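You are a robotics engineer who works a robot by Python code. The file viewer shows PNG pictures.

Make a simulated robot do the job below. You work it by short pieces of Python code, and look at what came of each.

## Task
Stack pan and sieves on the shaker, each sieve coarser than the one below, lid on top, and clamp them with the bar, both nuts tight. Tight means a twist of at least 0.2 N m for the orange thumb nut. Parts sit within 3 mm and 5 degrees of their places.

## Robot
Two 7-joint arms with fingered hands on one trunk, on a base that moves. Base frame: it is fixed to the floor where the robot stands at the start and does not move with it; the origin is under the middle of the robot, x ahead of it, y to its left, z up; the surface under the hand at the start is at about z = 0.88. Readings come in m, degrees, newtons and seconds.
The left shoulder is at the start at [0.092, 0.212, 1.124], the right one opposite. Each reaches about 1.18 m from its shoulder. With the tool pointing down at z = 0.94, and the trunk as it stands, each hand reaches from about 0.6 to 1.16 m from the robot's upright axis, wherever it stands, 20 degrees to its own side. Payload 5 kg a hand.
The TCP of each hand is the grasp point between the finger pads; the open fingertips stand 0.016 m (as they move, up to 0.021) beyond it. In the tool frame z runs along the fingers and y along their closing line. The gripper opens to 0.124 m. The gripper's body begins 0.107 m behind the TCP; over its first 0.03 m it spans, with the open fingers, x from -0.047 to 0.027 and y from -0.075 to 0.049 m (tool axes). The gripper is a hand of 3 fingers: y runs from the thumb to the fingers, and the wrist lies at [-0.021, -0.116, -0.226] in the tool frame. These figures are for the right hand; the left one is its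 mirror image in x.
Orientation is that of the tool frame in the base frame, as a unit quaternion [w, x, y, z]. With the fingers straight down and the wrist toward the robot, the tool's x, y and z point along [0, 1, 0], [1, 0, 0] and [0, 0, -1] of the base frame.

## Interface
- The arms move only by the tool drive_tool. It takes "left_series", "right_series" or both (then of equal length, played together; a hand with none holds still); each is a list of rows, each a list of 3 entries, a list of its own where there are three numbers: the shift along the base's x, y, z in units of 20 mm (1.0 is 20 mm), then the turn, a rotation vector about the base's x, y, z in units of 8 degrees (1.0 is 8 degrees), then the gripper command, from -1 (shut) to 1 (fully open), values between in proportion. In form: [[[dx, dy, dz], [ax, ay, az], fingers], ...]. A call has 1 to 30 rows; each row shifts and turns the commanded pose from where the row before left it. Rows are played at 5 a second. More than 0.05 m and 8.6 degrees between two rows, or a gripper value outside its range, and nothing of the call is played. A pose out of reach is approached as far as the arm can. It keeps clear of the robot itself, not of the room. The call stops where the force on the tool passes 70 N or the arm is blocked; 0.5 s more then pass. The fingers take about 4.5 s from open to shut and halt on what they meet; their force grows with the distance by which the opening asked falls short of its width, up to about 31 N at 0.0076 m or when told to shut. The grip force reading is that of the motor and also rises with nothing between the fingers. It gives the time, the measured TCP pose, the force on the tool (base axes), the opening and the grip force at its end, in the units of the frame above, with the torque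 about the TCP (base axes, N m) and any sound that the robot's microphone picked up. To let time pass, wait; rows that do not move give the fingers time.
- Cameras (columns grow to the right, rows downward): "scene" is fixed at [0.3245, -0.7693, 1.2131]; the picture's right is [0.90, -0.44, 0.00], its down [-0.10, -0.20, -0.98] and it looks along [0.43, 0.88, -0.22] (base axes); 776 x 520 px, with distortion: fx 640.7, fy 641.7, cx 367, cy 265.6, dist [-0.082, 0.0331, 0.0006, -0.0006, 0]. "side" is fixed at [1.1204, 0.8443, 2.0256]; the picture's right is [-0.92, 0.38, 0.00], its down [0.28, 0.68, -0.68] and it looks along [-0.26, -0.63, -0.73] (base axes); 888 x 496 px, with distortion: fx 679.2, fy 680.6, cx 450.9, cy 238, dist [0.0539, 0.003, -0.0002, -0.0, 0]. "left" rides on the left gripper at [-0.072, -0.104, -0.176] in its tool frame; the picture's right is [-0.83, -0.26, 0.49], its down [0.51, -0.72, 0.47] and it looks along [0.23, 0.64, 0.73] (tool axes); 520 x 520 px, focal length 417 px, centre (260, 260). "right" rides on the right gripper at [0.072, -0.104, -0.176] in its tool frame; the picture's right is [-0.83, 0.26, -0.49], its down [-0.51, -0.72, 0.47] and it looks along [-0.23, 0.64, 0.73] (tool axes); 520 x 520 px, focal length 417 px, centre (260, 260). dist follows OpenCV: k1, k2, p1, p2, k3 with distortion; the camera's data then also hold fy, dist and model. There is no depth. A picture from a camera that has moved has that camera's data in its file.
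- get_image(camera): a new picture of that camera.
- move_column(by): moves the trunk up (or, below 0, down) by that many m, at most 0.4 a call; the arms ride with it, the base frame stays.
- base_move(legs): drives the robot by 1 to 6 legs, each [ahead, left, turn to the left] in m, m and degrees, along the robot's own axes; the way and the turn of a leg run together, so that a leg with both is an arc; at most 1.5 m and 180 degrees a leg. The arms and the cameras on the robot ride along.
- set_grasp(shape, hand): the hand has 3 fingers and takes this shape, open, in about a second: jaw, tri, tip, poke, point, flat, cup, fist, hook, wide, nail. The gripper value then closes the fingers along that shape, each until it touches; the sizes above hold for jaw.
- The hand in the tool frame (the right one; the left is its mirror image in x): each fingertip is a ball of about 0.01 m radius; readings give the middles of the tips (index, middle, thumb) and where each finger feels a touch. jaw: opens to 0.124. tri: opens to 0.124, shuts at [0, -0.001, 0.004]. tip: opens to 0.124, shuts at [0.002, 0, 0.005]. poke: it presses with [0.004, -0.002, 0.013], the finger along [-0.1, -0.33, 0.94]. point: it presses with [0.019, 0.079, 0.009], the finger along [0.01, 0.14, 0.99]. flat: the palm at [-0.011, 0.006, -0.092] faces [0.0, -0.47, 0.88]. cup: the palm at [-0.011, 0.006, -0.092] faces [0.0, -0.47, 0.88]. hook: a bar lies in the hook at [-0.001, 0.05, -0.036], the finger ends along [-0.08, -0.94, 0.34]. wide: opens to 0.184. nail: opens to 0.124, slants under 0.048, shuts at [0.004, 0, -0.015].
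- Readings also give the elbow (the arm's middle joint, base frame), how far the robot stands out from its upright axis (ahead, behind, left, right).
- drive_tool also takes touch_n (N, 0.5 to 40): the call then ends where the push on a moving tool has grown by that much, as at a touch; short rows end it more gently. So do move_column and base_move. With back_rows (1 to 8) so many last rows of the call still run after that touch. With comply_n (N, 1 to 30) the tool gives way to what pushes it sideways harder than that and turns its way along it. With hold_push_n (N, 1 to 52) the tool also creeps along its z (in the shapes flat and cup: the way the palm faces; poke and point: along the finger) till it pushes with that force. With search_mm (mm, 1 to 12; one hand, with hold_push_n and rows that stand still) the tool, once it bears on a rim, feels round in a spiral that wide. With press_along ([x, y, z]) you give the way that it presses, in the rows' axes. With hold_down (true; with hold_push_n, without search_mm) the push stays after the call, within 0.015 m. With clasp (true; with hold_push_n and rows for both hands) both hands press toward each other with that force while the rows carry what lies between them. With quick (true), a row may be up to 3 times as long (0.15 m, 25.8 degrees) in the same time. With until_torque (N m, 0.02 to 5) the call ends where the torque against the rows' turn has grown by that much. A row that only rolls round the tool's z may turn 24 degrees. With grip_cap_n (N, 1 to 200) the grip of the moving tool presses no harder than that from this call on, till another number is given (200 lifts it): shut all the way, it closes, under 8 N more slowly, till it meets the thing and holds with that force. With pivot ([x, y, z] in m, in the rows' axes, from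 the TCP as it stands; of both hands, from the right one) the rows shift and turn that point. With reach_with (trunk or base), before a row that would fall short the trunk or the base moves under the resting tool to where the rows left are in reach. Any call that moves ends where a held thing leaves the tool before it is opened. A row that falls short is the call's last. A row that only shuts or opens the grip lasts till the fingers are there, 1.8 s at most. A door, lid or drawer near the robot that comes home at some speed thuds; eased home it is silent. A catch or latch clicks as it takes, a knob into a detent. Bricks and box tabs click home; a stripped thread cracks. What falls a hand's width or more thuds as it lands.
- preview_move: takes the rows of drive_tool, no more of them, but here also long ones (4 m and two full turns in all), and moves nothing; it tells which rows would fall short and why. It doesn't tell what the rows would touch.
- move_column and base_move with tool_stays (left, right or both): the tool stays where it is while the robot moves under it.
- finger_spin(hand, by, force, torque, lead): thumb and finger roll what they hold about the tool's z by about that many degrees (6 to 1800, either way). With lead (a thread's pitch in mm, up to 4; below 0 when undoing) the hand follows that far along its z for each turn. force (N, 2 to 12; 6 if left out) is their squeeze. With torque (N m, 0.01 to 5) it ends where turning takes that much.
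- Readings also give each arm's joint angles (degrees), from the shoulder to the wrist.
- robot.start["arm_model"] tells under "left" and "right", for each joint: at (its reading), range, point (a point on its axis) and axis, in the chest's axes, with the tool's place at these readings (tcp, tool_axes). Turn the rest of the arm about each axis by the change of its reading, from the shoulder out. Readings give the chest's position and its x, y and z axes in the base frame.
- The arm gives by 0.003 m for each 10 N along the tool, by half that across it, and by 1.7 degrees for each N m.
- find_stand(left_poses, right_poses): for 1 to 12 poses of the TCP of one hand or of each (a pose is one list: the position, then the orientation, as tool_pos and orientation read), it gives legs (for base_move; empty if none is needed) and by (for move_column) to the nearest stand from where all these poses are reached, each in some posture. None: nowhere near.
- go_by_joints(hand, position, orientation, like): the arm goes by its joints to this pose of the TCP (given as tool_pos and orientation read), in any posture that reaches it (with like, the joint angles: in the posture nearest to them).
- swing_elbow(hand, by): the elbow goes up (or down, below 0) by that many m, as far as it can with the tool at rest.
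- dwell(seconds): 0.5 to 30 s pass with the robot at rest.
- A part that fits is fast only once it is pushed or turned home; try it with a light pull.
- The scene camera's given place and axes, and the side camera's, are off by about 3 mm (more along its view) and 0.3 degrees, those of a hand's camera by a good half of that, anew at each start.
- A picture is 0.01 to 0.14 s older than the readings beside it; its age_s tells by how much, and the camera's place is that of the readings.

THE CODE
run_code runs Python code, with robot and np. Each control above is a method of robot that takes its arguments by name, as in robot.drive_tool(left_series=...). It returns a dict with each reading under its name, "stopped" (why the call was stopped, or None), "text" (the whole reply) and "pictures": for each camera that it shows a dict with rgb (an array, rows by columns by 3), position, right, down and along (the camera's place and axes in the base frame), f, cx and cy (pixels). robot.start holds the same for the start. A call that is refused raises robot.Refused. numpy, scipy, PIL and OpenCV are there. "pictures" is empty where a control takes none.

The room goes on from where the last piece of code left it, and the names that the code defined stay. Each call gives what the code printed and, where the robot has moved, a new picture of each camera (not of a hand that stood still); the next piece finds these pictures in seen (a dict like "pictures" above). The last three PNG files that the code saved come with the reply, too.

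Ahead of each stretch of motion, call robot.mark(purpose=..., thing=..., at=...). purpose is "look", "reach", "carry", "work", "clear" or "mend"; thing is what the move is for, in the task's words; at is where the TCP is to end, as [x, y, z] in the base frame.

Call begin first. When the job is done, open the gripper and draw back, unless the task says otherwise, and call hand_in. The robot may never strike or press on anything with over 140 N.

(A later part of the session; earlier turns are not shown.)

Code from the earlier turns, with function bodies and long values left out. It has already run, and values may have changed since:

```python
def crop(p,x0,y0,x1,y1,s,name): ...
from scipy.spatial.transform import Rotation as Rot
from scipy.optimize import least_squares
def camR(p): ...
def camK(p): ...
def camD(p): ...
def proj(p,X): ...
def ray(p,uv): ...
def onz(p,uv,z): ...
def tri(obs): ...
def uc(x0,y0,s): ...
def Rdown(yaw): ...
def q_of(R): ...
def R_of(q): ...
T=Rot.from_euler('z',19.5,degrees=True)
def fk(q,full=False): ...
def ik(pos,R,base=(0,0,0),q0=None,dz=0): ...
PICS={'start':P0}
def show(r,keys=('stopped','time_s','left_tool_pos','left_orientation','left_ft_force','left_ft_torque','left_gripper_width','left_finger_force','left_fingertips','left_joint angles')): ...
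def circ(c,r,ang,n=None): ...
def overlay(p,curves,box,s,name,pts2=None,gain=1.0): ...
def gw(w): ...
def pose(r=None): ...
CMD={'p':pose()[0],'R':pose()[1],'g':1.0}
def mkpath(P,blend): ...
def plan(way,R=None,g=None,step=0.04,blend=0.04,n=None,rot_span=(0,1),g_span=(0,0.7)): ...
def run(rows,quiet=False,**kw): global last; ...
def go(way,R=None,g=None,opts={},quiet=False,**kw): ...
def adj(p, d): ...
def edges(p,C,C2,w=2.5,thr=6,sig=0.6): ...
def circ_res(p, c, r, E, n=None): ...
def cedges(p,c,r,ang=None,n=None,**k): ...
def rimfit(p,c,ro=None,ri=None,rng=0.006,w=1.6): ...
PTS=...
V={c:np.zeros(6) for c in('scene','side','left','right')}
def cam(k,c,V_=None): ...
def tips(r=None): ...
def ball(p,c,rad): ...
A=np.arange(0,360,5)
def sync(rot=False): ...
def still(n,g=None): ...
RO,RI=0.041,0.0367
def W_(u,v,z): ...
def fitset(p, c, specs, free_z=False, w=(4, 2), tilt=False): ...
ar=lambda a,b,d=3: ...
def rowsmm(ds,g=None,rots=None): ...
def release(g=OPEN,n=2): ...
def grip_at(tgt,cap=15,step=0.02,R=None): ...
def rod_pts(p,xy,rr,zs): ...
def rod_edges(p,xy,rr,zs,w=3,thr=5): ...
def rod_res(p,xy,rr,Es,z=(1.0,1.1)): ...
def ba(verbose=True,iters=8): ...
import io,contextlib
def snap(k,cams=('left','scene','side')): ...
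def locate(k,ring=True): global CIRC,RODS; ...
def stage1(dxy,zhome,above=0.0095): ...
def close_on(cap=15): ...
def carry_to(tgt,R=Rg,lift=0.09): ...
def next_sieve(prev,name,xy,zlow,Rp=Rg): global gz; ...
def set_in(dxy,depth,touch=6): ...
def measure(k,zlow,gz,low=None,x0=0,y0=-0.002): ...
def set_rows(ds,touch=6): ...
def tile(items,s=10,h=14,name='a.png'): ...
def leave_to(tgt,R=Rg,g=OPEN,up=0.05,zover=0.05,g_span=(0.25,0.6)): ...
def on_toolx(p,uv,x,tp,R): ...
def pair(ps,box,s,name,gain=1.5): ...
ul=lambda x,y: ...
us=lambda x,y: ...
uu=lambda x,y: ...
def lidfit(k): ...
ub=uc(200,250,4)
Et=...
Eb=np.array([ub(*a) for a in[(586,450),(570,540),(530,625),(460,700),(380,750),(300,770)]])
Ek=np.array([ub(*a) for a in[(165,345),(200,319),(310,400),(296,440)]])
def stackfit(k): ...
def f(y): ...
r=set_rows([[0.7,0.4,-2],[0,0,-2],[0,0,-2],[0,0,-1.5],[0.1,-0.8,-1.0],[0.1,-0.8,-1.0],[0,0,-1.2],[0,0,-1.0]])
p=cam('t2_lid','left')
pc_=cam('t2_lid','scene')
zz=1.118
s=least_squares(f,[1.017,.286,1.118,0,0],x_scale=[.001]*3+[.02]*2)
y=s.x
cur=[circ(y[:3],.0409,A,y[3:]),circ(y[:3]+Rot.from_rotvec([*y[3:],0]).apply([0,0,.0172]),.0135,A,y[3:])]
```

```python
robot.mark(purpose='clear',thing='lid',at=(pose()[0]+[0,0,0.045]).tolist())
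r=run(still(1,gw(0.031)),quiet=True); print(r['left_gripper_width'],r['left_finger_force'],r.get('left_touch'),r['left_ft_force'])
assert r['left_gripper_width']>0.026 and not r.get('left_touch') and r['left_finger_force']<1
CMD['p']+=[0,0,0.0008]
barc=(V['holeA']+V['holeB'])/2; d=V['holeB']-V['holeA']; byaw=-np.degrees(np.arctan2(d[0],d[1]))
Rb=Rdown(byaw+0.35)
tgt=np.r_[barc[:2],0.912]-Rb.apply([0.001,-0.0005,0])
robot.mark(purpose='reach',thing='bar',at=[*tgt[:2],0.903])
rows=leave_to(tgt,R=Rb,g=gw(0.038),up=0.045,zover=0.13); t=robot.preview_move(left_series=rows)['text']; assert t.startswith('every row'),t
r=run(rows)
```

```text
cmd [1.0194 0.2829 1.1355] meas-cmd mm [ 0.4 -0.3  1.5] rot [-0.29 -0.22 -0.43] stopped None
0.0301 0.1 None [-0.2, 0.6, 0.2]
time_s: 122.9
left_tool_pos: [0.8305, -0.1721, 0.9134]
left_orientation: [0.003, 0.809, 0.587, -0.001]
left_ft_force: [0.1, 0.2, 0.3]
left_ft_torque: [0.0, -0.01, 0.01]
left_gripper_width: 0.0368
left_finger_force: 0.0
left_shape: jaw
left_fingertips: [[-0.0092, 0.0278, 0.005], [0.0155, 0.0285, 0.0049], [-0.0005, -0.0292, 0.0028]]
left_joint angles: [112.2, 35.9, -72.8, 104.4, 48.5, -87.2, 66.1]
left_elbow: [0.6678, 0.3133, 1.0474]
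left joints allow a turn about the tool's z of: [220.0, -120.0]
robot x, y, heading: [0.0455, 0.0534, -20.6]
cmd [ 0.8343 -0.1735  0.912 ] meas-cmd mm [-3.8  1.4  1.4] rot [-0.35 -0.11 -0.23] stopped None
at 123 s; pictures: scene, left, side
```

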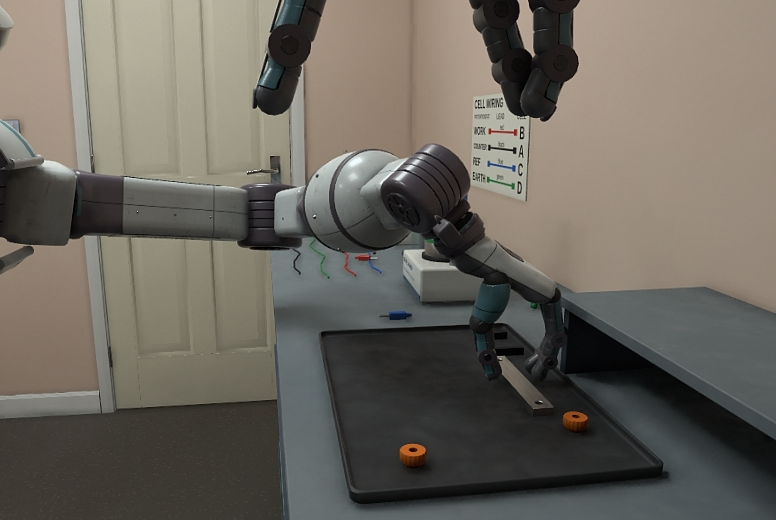

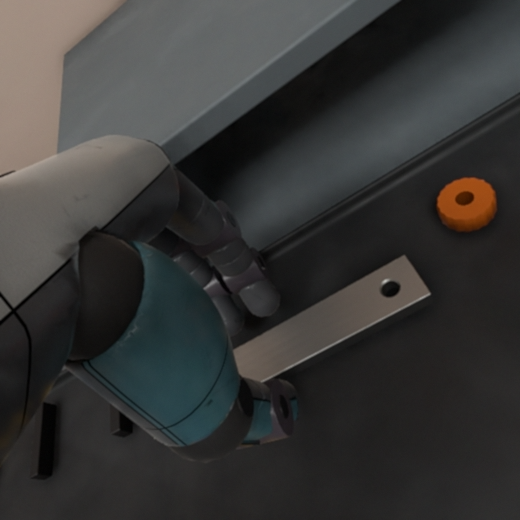

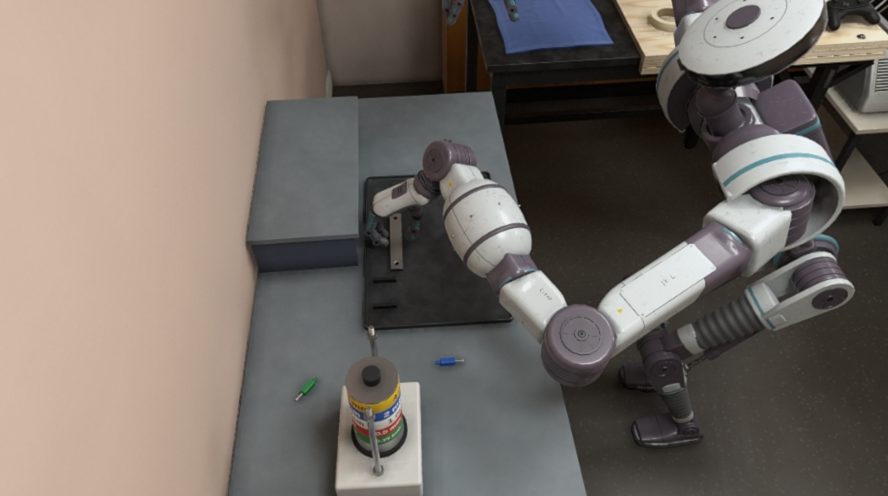

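```python
PICS['at_bar']=dict(seen); p=cam('at_bar','left')
for n in('holeA','nutB'):
    x,E,m=fitset(p,V[n],[(0,.005 if 'hole' in n else .0041,ar(0,360,15))],w=(4,2,1.5)); print(n,((x[:2]-V[n][:2])*1000).round(1),m,len(E))
    PTS[n].append(('at_bar','left',proj(p,x[:3])[0]))
with contextlib.redirect_stdout(io.StringIO()): ba()
p=cam('at_bar','left'); print(V[('n','at_bar','left')]*1000)
BW,BL=0.013,0.085
def bar_R(x): return Rot.from_euler('z',x[3])*Rot.from_rotvec([x[4],x[5],0])   # bar: x across, y along
def bar_segs(x,l0=-0.085,l1=-0.012):
    R_=bar_R(x); t=np.linspace(0,1,30)[:,None]
    S_=[([BW,l0+.002,0],[BW,l1,0]),([-BW,l0+.002,0],[-BW,l1,0]),([-BW+.002,-BL,0],[BW-.002,-BL,0])]
    return [R_.apply(np.array(a)*(1-t)+np.array(b)*t)+x[:3] for a,b in S_]
def bar_holes(x,dz=0): return bar_R(x).apply([[0,-.07,dz],[0,.07,dz]])+x[:3]
def bar_draw(x):
    R_=bar_R(x); t=np.linspace(0,1,40)[:,None]; out=[]
    for z in(0,-.01):
        c=np.array([[BW,-BL,z],[BW,BL,z],[-BW,BL,z],[-BW,-BL,z],[BW,-BL,z]])
        out+=[R_.apply(c[i]*(1-t[::(1 if i%2==0 else 4)])+c[i+1]*t[::(1 if i%2==0 else 4)])+x[:3] for i in range(4)]
    return out+[circ(h,.005,ar(0,360,20)) for h in bar_holes(x)]
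def bar_fit(p,x,mask,ws=(4,2,1.5)):
    x=np.array(x,float); mask=np.array(mask,bool)
    for w_ in ws:
        Es=[np.array([e[1] for e in edges(p,C,C+(C[1]-C[0])*.1,w=w_)]).reshape(-1,2) for C in bar_segs(x)]
        Eh=cedges(p,bar_holes(x)[0],.005,ar(0,360,15),w=min(w_,3))
        def f(y):
            xx=x.copy(); xx[mask]=y; out=[]
            for C,E in zip(bar_segs(xx),Es):
                a,b=proj(p,C[[0,-1]]); t=(b-a)/np.linalg.norm(b-a); out.append((E-a)@[t[1],-t[0]])
            return np.concatenate(out+[circ_res(p,bar_holes(xx)[0],.005,Eh)])
        s=least_squares(f,x[mask],loss='cauchy',f_scale=.5,x_scale=np.array([.001]*3+[.02]*3)[mask]); x[mask]=s.x
    return x,np.concatenate(Es+[Eh]),np.median(abs(s.fun)).round(2)
barc=(V['holeA']+V['holeB'])/2
xb,E,m=bar_fit(p,[*barc,np.radians(byaw),0,0],[1,1,0,1,0,0]); print(xb[:3],np.degrees(xb[3:]),m,barc,byaw)
tp,tR=pose(); print('bar in tool',tR.inv().apply(xb[:3]-tp)*1000)
overlay(p,bar_draw(xb),(210,230,450,420),6,'a.png',E,gain=1.6)
```

```text
holeA [-0.1 -0.1] 0.2 15
nutB [ 1.6 -1.4] 0.07 24
[ 0.08    0.1973  0.0736  0.4029 -0.17   -0.7842]
[ 0.8346 -0.1726  0.8968] [-17.9209   0.       0.    ] 0.27 [ 0.8341 -0.1724  0.8968] -18.195487526776734
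bar in tool [ 0.8948  4.0399 16.5837]
at 123 s; pictures: a.png
```

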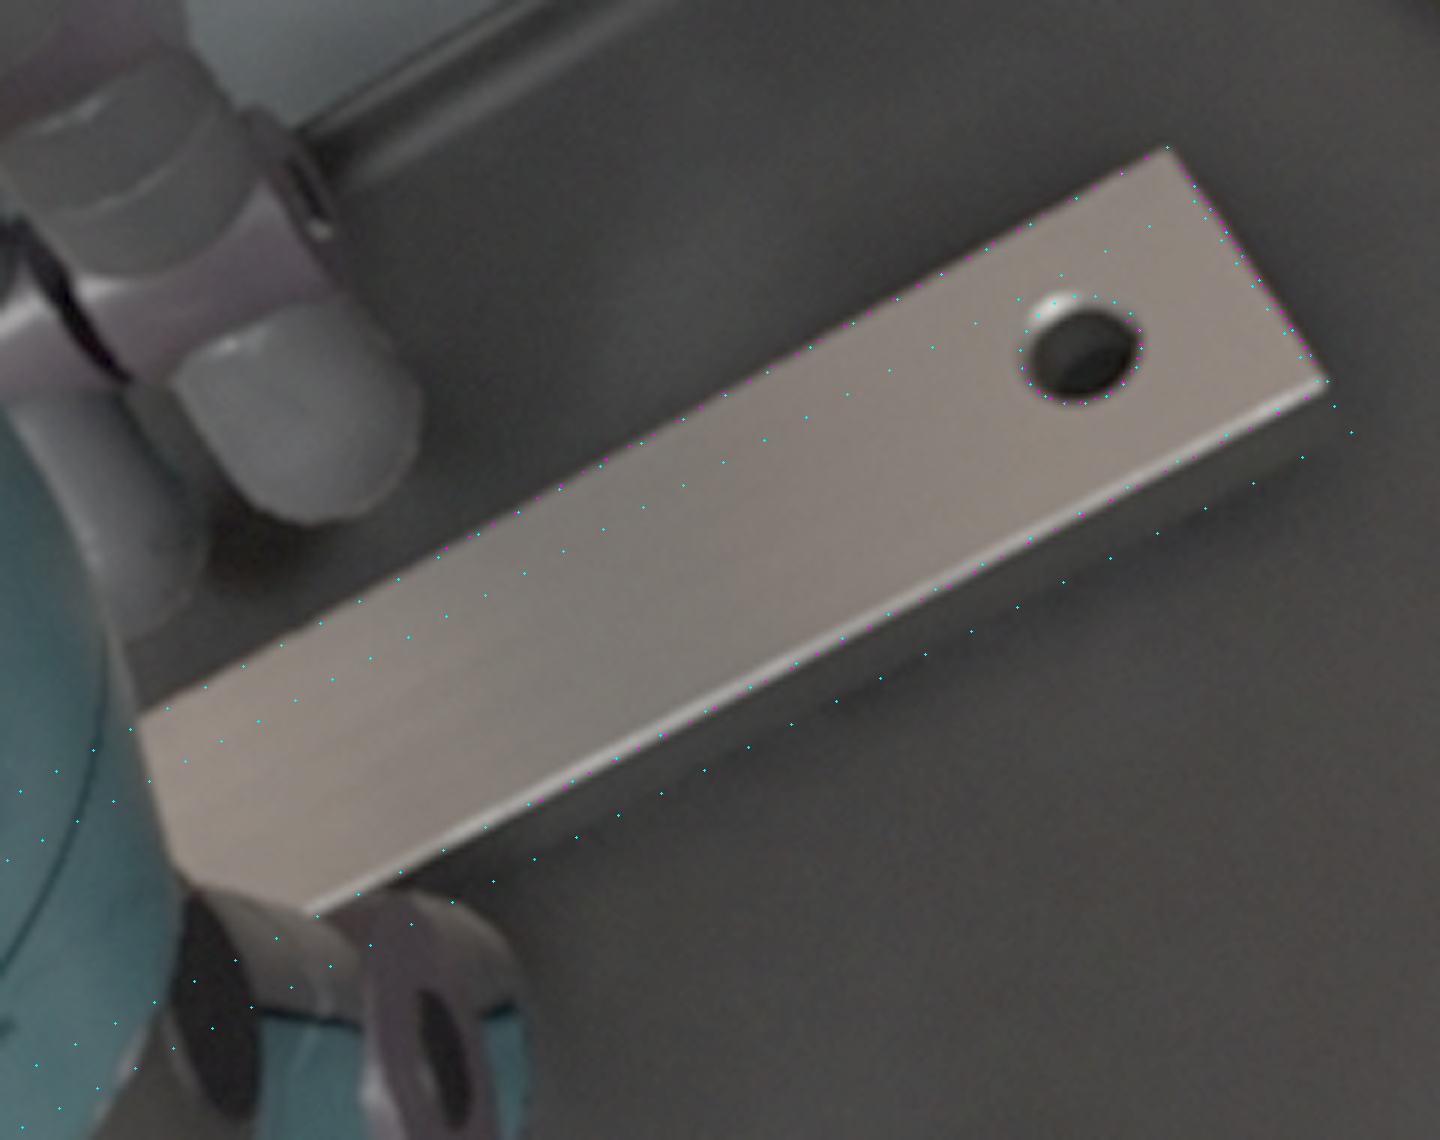

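```python
CMD['p']+=np.array([-0.003,0.001,0.0012])
d=Rb.apply([0,4.0,0])
r=set_rows([[d[0]*.6,d[1]*.6,-2.5],[d[0]*.4,d[1]*.4,-2.5],[0,0,-2],[0,0,-1.5],[0,0,-1],[0,0,-1],[0,0,-0.8],[0,0,-0.7]],touch=2.5)
print(r.get('left_touch'),r['left_fingertips'])
snap('t_bar'); overlay(cam('t_bar','scene'),[],(460,320,590,425),9,'b.png',gain=1.8)
```

```text
cmd [ 0.8351 -0.1738  0.9012] meas-cmd mm [ 0.8 -0.7  2.4] rot [-0.25 -0.04 -0.23] stopped stopped in row 8 (left hand): the force on the tool changed by as much as was asked; the commanded pose now lies on the row's line, as far along as the tool got
{'left_tool_pos': [0.8359, -0.1745, 0.9036], 'left_ft_force': [0.8, 0.0, 1.1], 'left_ft_torque': [0.02, 0.04, 0.0], 'left_gripper_width': 0.0356}
[]
[None, None, [-0.0046, -0.0343, 0.0175]] [[-0.0077, 0.0277, 0.005], [0.0155, 0.0285, 0.0049], [0.0002, -0.0293, 0.0036]]
at 125 s; pictures: scene, left, side, b.png
```

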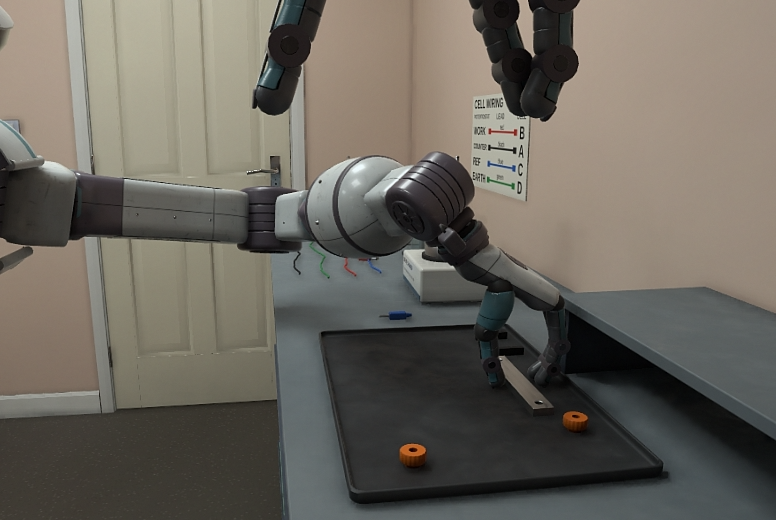

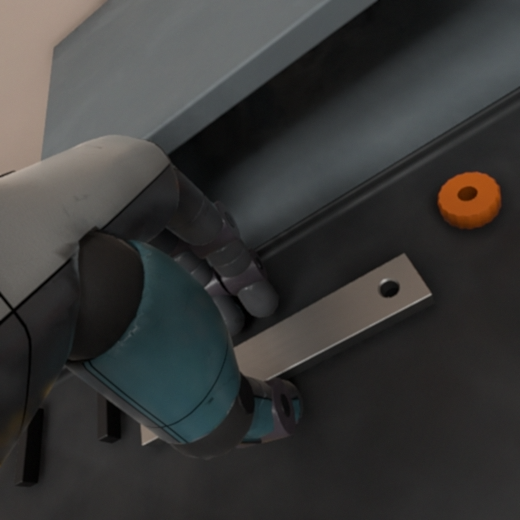

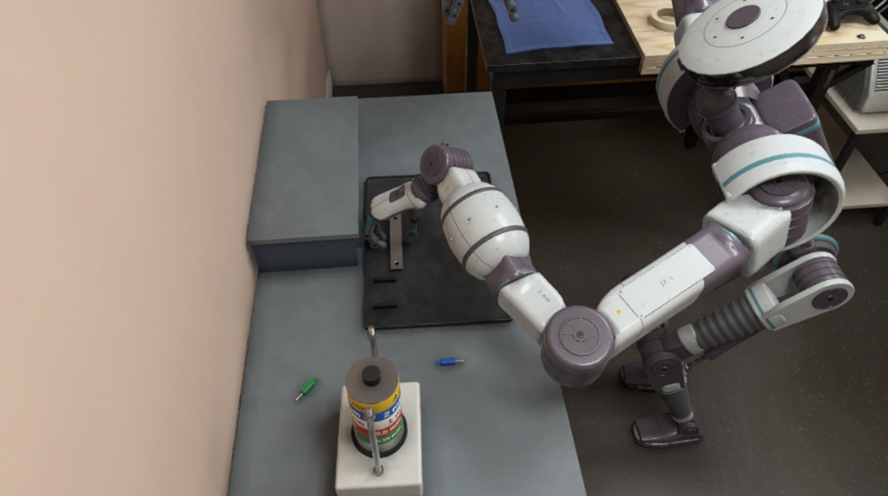

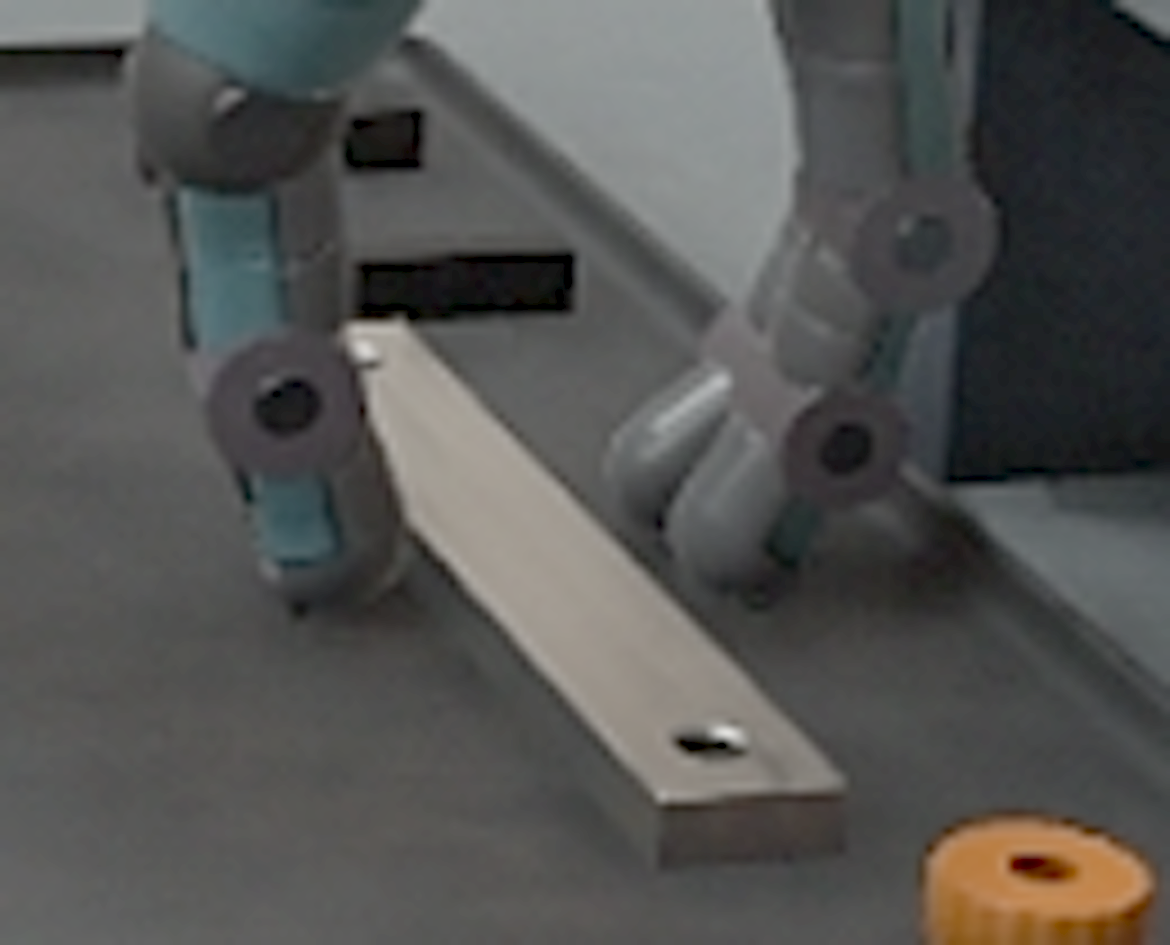

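```python
r=run(still(2,-1),grip_cap_n=12)
snap('g_bar'); p=cam('g_bar','left')
xb,E,m=bar_fit(p,xb,[1,1,0,1,0,0]); print(xb[:3],np.degrees(xb[3:]),m)
xb2,E,m=bar_fit(p,xb,[1,1,0,1,1,1]); print(xb2[:3],np.degrees(xb2[3:]),m)
tp,tR=pose(); print('bar in tool',tR.inv().apply(xb[:3]-tp)*1000)
overlay(p,bar_draw(xb),(110,230,450,470),4,'a.png',E,gain=1.6); overlay(cam('g_bar','scene'),[],(460,320,590,425),9,'b.png',gain=1.8)
```

```text
time_s: 126.6
left_tool_pos: [0.8356, -0.1743, 0.9036]
left_orientation: [0.003, 0.809, 0.587, -0.001]
left_ft_force: [-0.6, 0.2, 0.9]
left_mean force: [-0.37, -0.08, 1.91]
left_ft_torque: [-0.01, 0.02, 0.0]
left_gripper_width: 0.0209
left_finger_force: 12.4
left_shape: jaw
left_fingertips: [[-0.0091, 0.02, 0.0049], [0.0157, 0.0203, 0.0049], [0.0001, -0.0212, 0.0036]]
left_touch: [[-0.0087, 0.0125, 0.007], [0.0165, 0.013, 0.0069], [0.0001, -0.0131, 0.0072]]
left_joint angles: [111.5, 35.6, -72.9, 103.6, 47.8, -86.4, 65.8]
left_elbow: [0.6661, 0.3126, 1.0421]
left joints allow a turn about the tool's z of: [220.0, -120.0]
robot x, y, heading: [0.0455, 0.0534, -20.6]
cmd [ 0.8351 -0.1738  0.9036] meas-cmd mm [ 0.5 -0.5  0. ] rot [-0.35 -0.11 -0.23] stopped None
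[ 0.836  -0.1718  0.8968] [-17.3214   0.       0.    ] 0.22
[ 0.836  -0.1718  0.8968] [-17.3513   0.1392  -1.3418] 0.07
bar in tool [ 2.5672 -0.4661  6.7583]
at 127 s; pictures: scene, left, side, a.png, b.png
```

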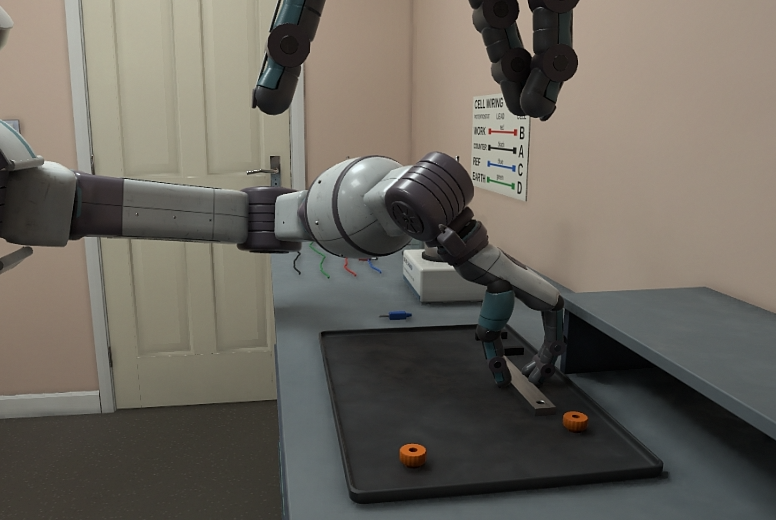

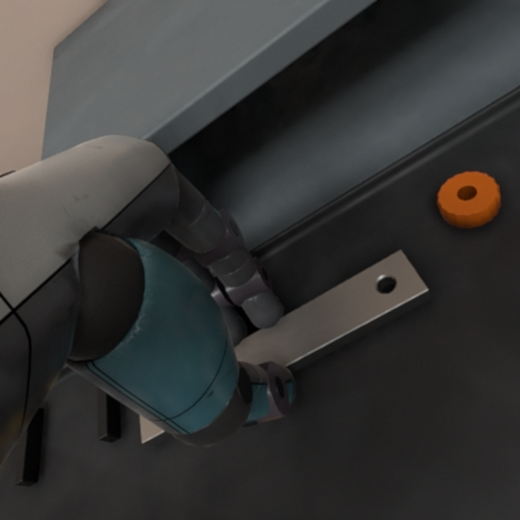

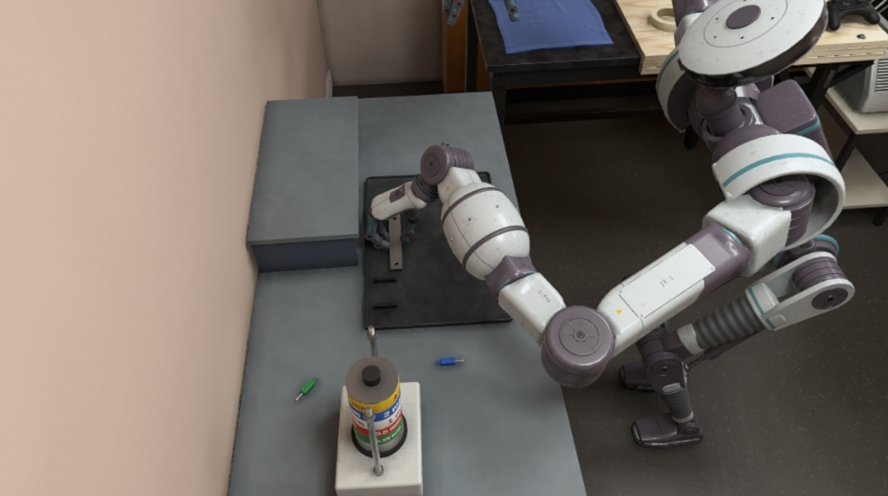

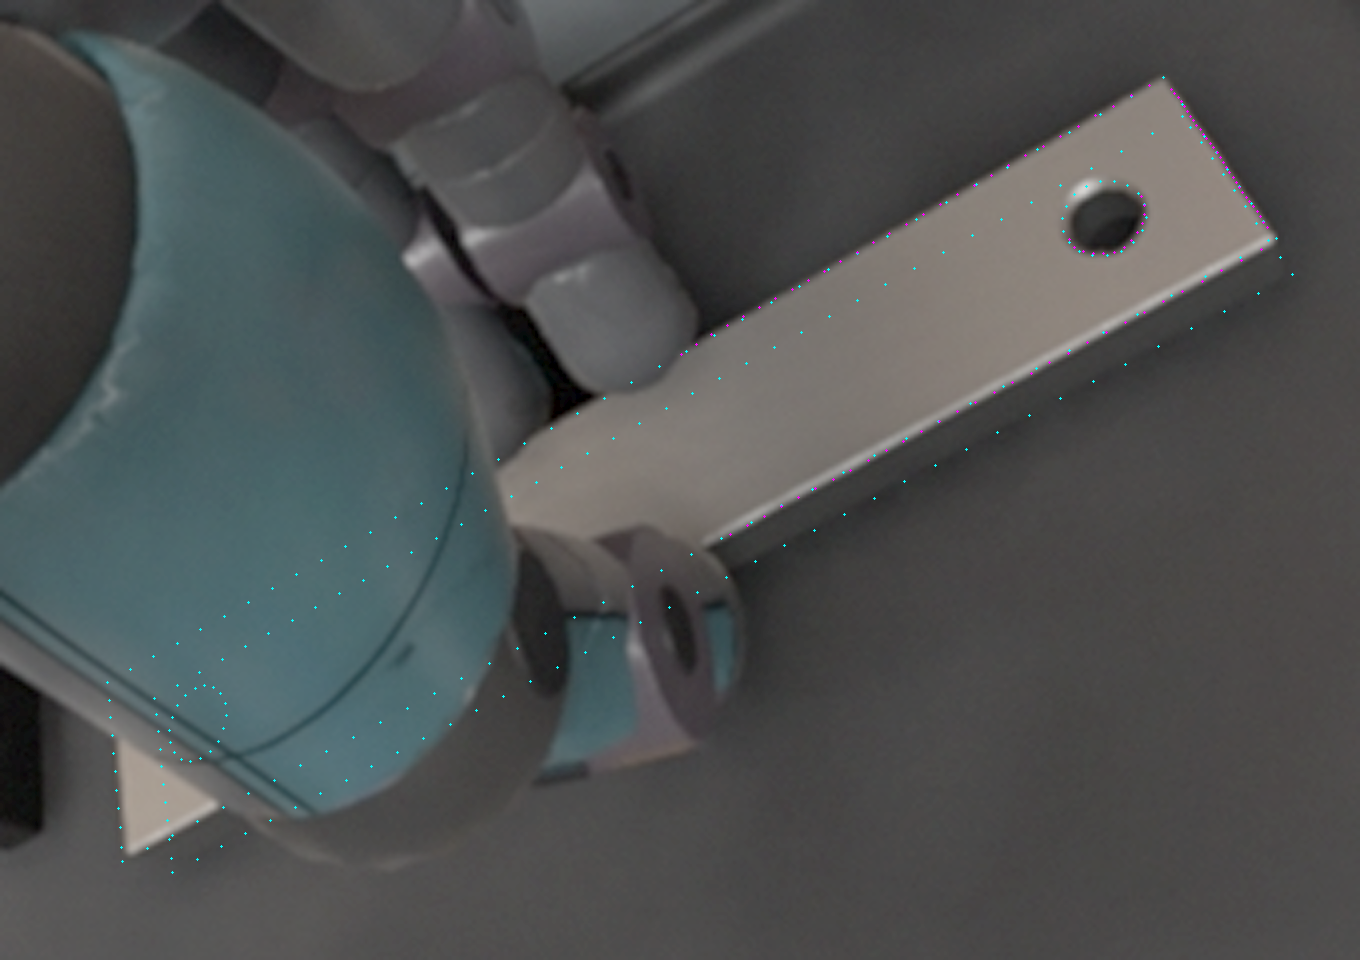

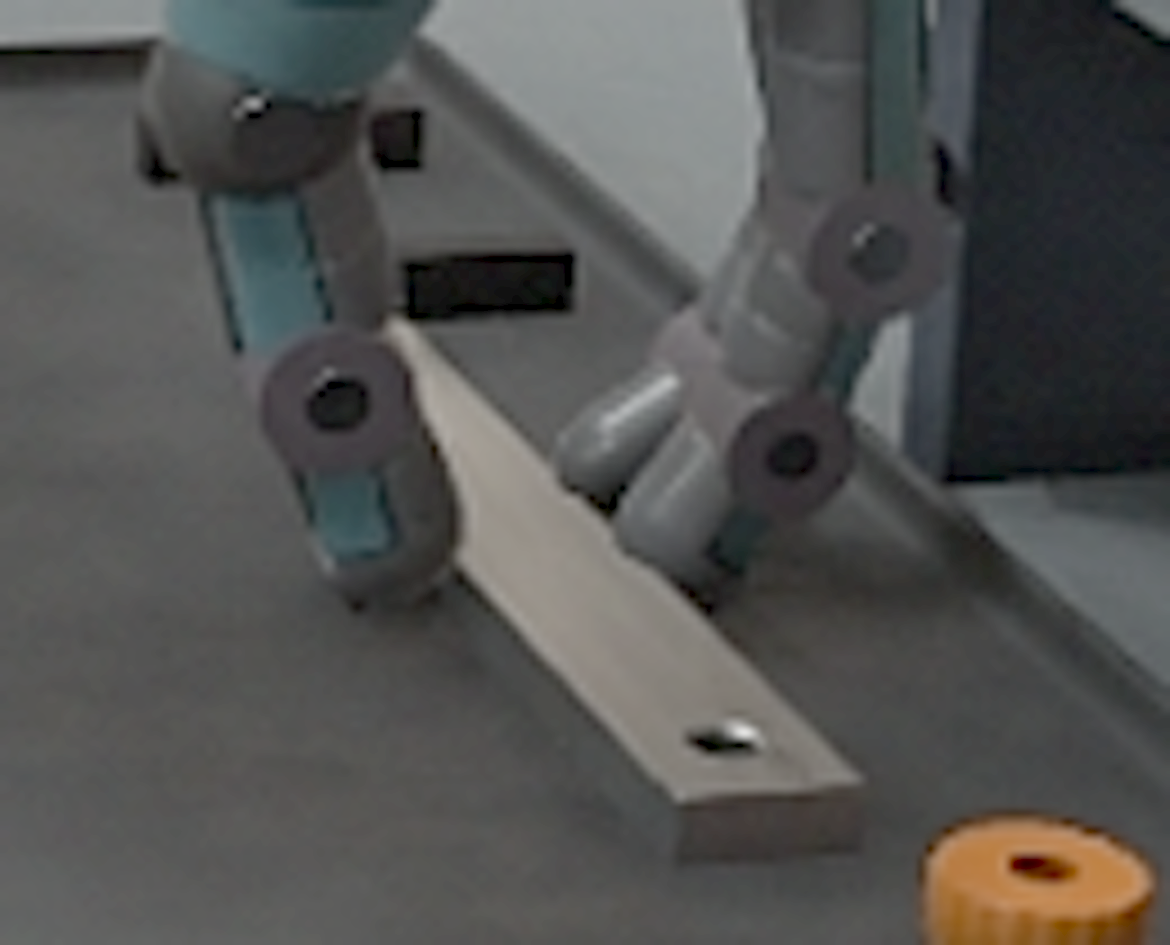

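```python
robot.mark(purpose='carry',thing='bar',at=[1.0200,0.2835,1.153])
r=run(rowsmm([[0,0,2],[0,0,4],[0,0,5],[0,0,4]]))
snap('l_bar'); p=cam('l_bar','left'); tp,tR=pose()
xb2,E,m=bar_fit(p,xb+[0,0,tp[2]-0.9036,0,0,0],[1,1,0,1,1,1],ws=(6,3,2)); print(xb2[:3],np.degrees(xb2[3:]),m)
print('bar in tool',tR.inv().apply(xb2[:3]-tp)*1000)
overlay(p,bar_draw(xb2),(110,230,450,470),4,'a.png',E,gain=1.6); overlay(cam('l_bar','scene'),bar_draw(xb2),(460,320,590,425),9,'b.png',gain=1.8)
```

```text
time_s: 127.8
left_tool_pos: [0.838, -0.175, 0.9169]
left_orientation: [0.003, 0.809, 0.587, 0.0]
left_ft_force: [0.2, 0.3, -0.6]
left_ft_torque: [-0.02, -0.01, -0.02]
left_gripper_width: 0.0126
left_finger_force: 0.1
left_shape: jaw
left_fingertips: [[-0.0079, 0.0146, 0.0026], [0.0162, 0.0146, 0.0048], [0.0001, -0.0098, 0.002]]
left_joint angles: [112.2, 35.4, -72.2, 103.4, 48.6, -87.3, 65.2]
left_elbow: [0.6689, 0.3103, 1.0514]
left joints allow a turn about the tool's z of: [210.0, -120.0]
robot x, y, heading: [0.0455, 0.0534, -20.6]
stopped in row 4 (left hand): the held thing left the tool; the commanded pose is now the measured one
cmd [ 0.8351 -0.1738  0.9186] meas-cmd mm [ 2.9 -1.2 -1.7] rot [-0.28 -0.2  -0.23] stopped stopped in row 4 (left hand): the held thing left the tool; the commanded pose is now the measured one
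[ 0.7956 -0.169   0.9101] [  32.3012  -34.3056 -107.3716] 0.07
bar in tool [ -7.4008 -42.1719   6.5944]
at 128 s; pictures: scene, left, side, a.png, b.png
```

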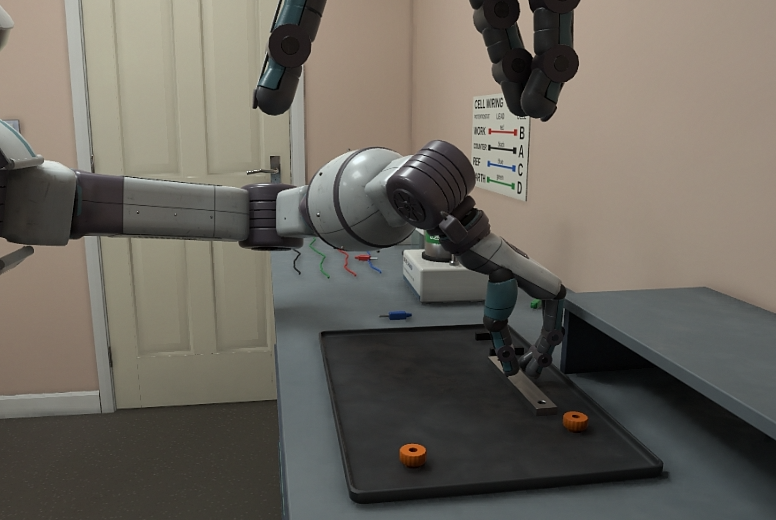

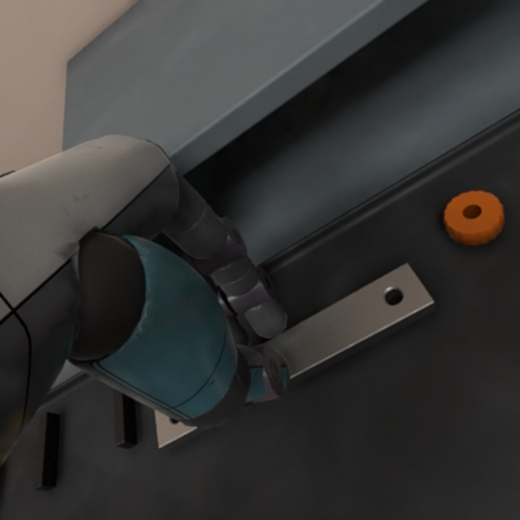

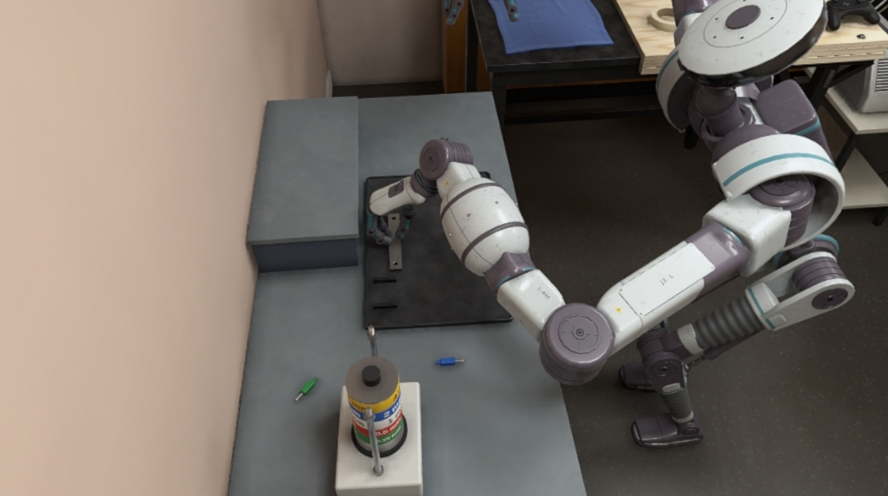

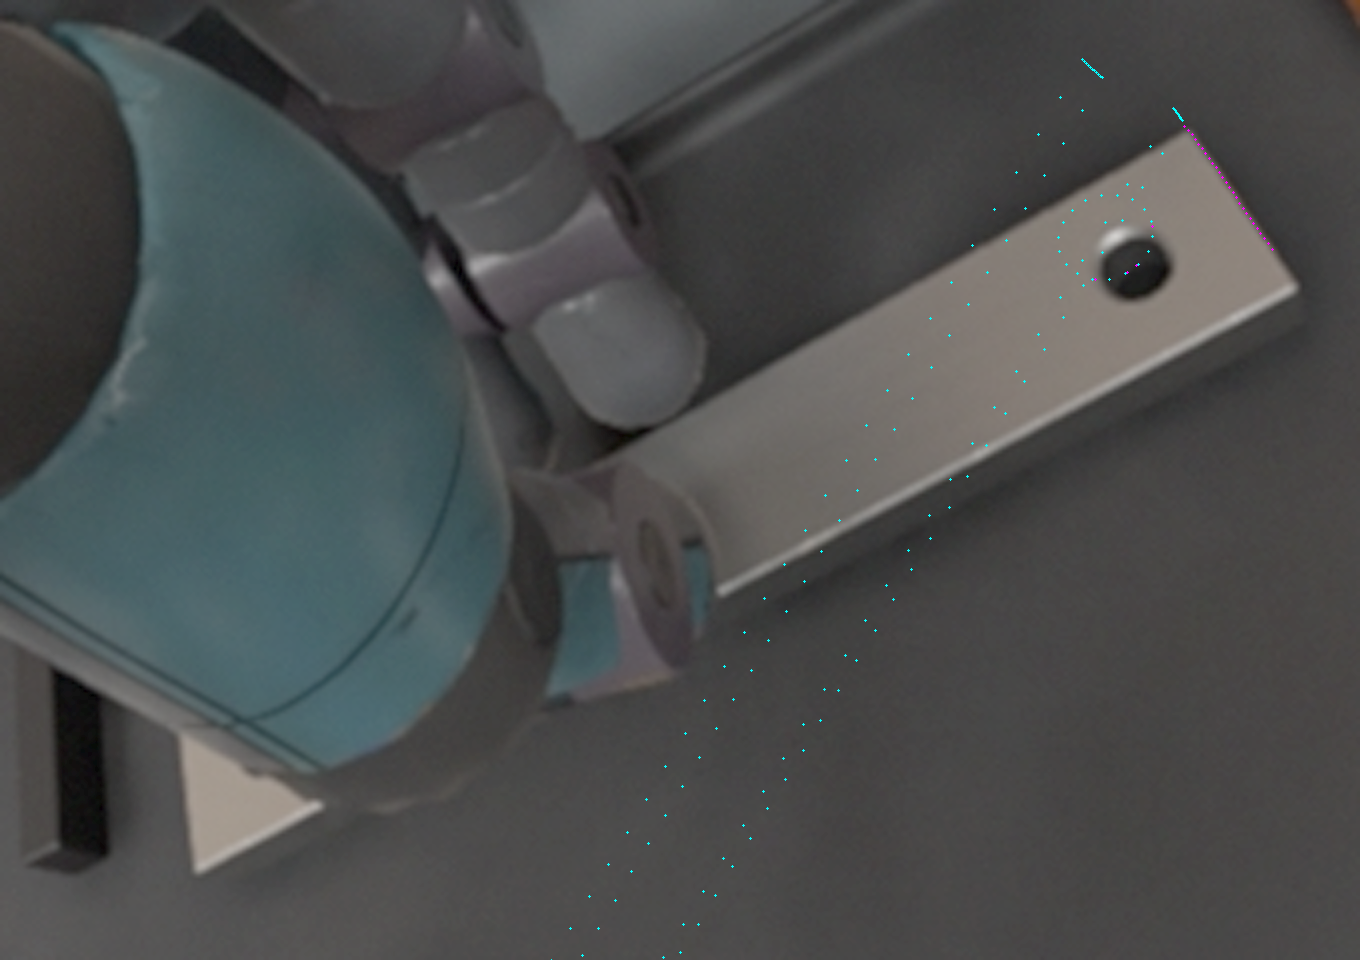

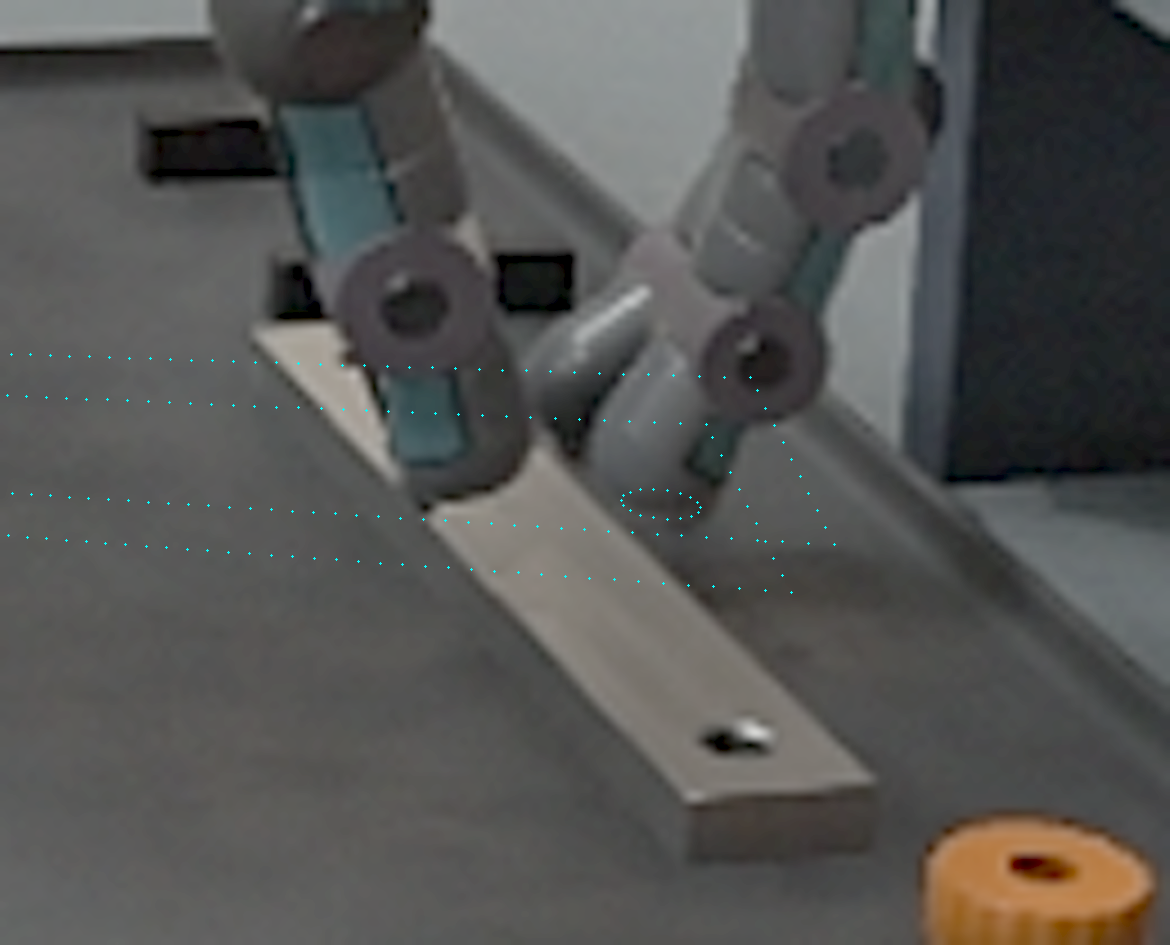

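```python
p=cam('l_bar','left'); xb,E,m=bar_fit(p,xb,[1,1,0,1,0,0],ws=(5,3,2)); print(xb[:3],np.degrees(xb[3:]),m)
CMD['R']=pose()[1]; CMD['g']=gw(0.0126)
byaw=np.degrees(xb[3]); Rb=Rdown(byaw)
robot.mark(purpose='mend',thing='bar',at=[*xb[:2],0.89])
tgt=np.r_[xb[:2],0.93]+Rb.apply([0,-0.03,0])
r=go([CMD['p']+[0,0,0.01],tgt],R=Rb,g=gw(0.04),n=4,blend=0.006,quiet=True)
r=robot.set_grasp(shape='nail',hand='left'); last=r; CMD['g']=1.0; show(r)
r=run(still(2,gw(0.038)))
```

```text
[ 0.8374 -0.1734  0.8968] [-17.2117   0.       0.    ] 0.34
cmd [ 0.8087 -0.1645  0.93  ] meas-cmd mm [ 0.4  0.2 -2.4] rot [-0.11  0.34  0.13] stopped None
time_s: 130.3
left_tool_pos: [0.8091, -0.1641, 0.9279]
left_orientation: [-0.001, 0.804, 0.594, -0.003]
left_ft_force: [0.2, 0.0, -0.1]
left_ft_torque: [0.0, -0.01, -0.02]
left_gripper_width: 0.1222
left_finger_force: 0.1
left_shape: nail
left_fingertips: [[-0.0002, 0.0709, 0.0034], [0.0128, -0.0032, -0.0531], [-0.0001, -0.072, 0.0014]]
left_joint angles: [112.3, 36.5, -71.1, 108.1, 49.3, -91.2, 68.2]
left_elbow: [0.6656, 0.3184, 1.0505]
robot x, y, heading: [0.0455, 0.0534, -20.6]
time_s: 132.6
left_tool_pos: [0.8091, -0.1642, 0.9278]
left_orientation: [-0.001, 0.804, 0.594, -0.003]
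left_ft_force: [0.1, -0.7, 0.9]
left_mean force: [-0.04, -0.28, -0.05]
left_ft_torque: [0.01, -0.01, 0.01]
left_gripper_width: 0.0383
left_finger_force: 0.1
left_shape: nail
left_fingertips: [[-0.0039, 0.0293, -0.0141], [0.0125, -0.0051, -0.0561], [-0.0027, -0.0294, -0.016]]
left_joint angles: [112.3, 36.5, -71.1, 108.1, 49.3, -91.1, 68.2]
left_elbow: [0.6656, 0.3184, 1.0505]
left joints allow a turn about the tool's z of: [220.0, -130.0]
robot x, y, heading: [0.0455, 0.0534, -20.6]
cmd [ 0.8087 -0.1645  0.93  ] meas-cmd mm [ 0.4  0.3 -2.2] rot [-0.11  0.34  0.13] stopped None
at 133 s; pictures: scene, left, side
```

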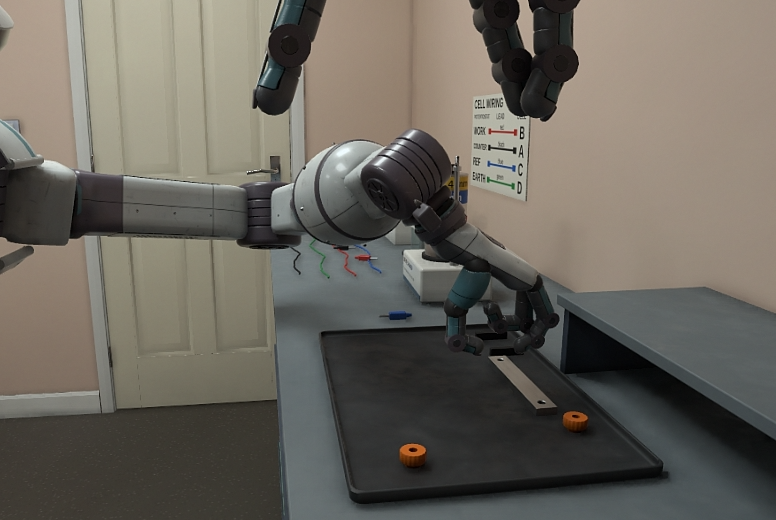

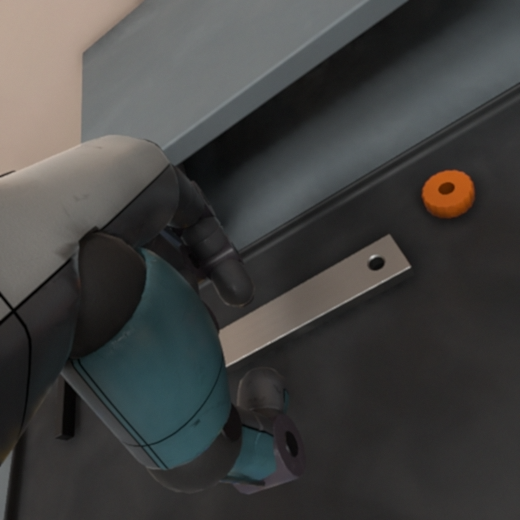

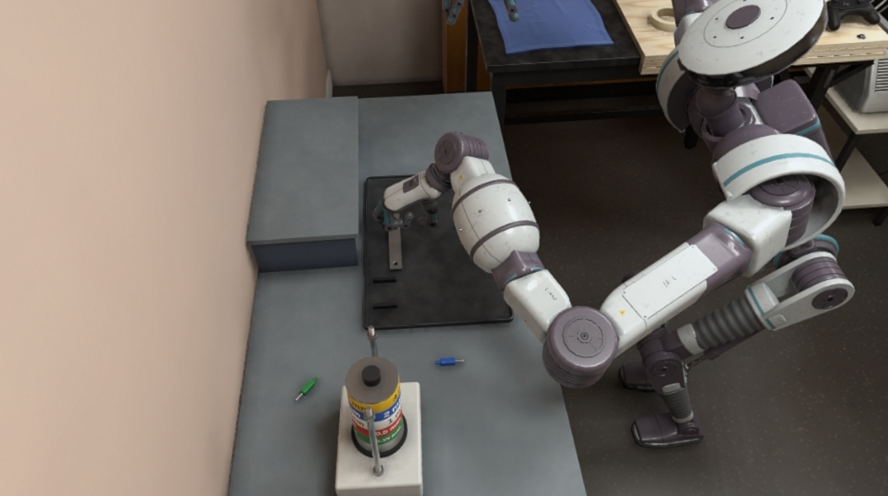

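```python
PICS['nail']=dict(seen); p=cam('nail','scene'); tp,tR=pose()
g=[tp+tR.apply(np.c_[np.full(60,-.004),np.full(60,yy),np.linspace(-.08,0.0,60)]) for yy in (-.06,-.04,-.02,0,.02,.04,.06,.08)]+[tp+tR.apply(np.c_[np.full(100,-.004),np.linspace(-.08,.09,100),np.full(100,zz_)]) for zz_ in(0,-.02,-.04)]
overlay(p,g,(430,265,580,375),9,'a.png',gain=2); overlay(p,[],(430,265,580,375),9,'b.png',gain=2)
ris=tri([(cam('start','scene'),(558,294)),(cam('start','side'),(358,234)),(cam('start','right'),(124.5,144))])[0]
print(T.apply(ris),T.apply(onz(cam('start','side'),(358,97),ris[2])),'leg foot',T.apply(onz(cam('start','scene'),(561,372),.881)),T.apply(onz(cam('start','scene'),(566,374),.881)),'bar',T.apply(xb[:3]))
print('tray rim',[T.apply(onz(cam('nail','left'),u,.893)) for u in ((300,222),(500,108))])
```

```text
[0.9185 0.1804 0.9885] [ 0.9375 -0.3043  0.9885] leg foot [0.926  0.1682 0.881 ] [0.93   0.1604 0.881 ] bar [0.8472 0.1161 0.8968]
tray rim [array([0.9073, 0.0778, 0.893 ]), array([ 0.9068, -0.0597,  0.893 ])]
at 133 s; pictures: a.png, b.png
```

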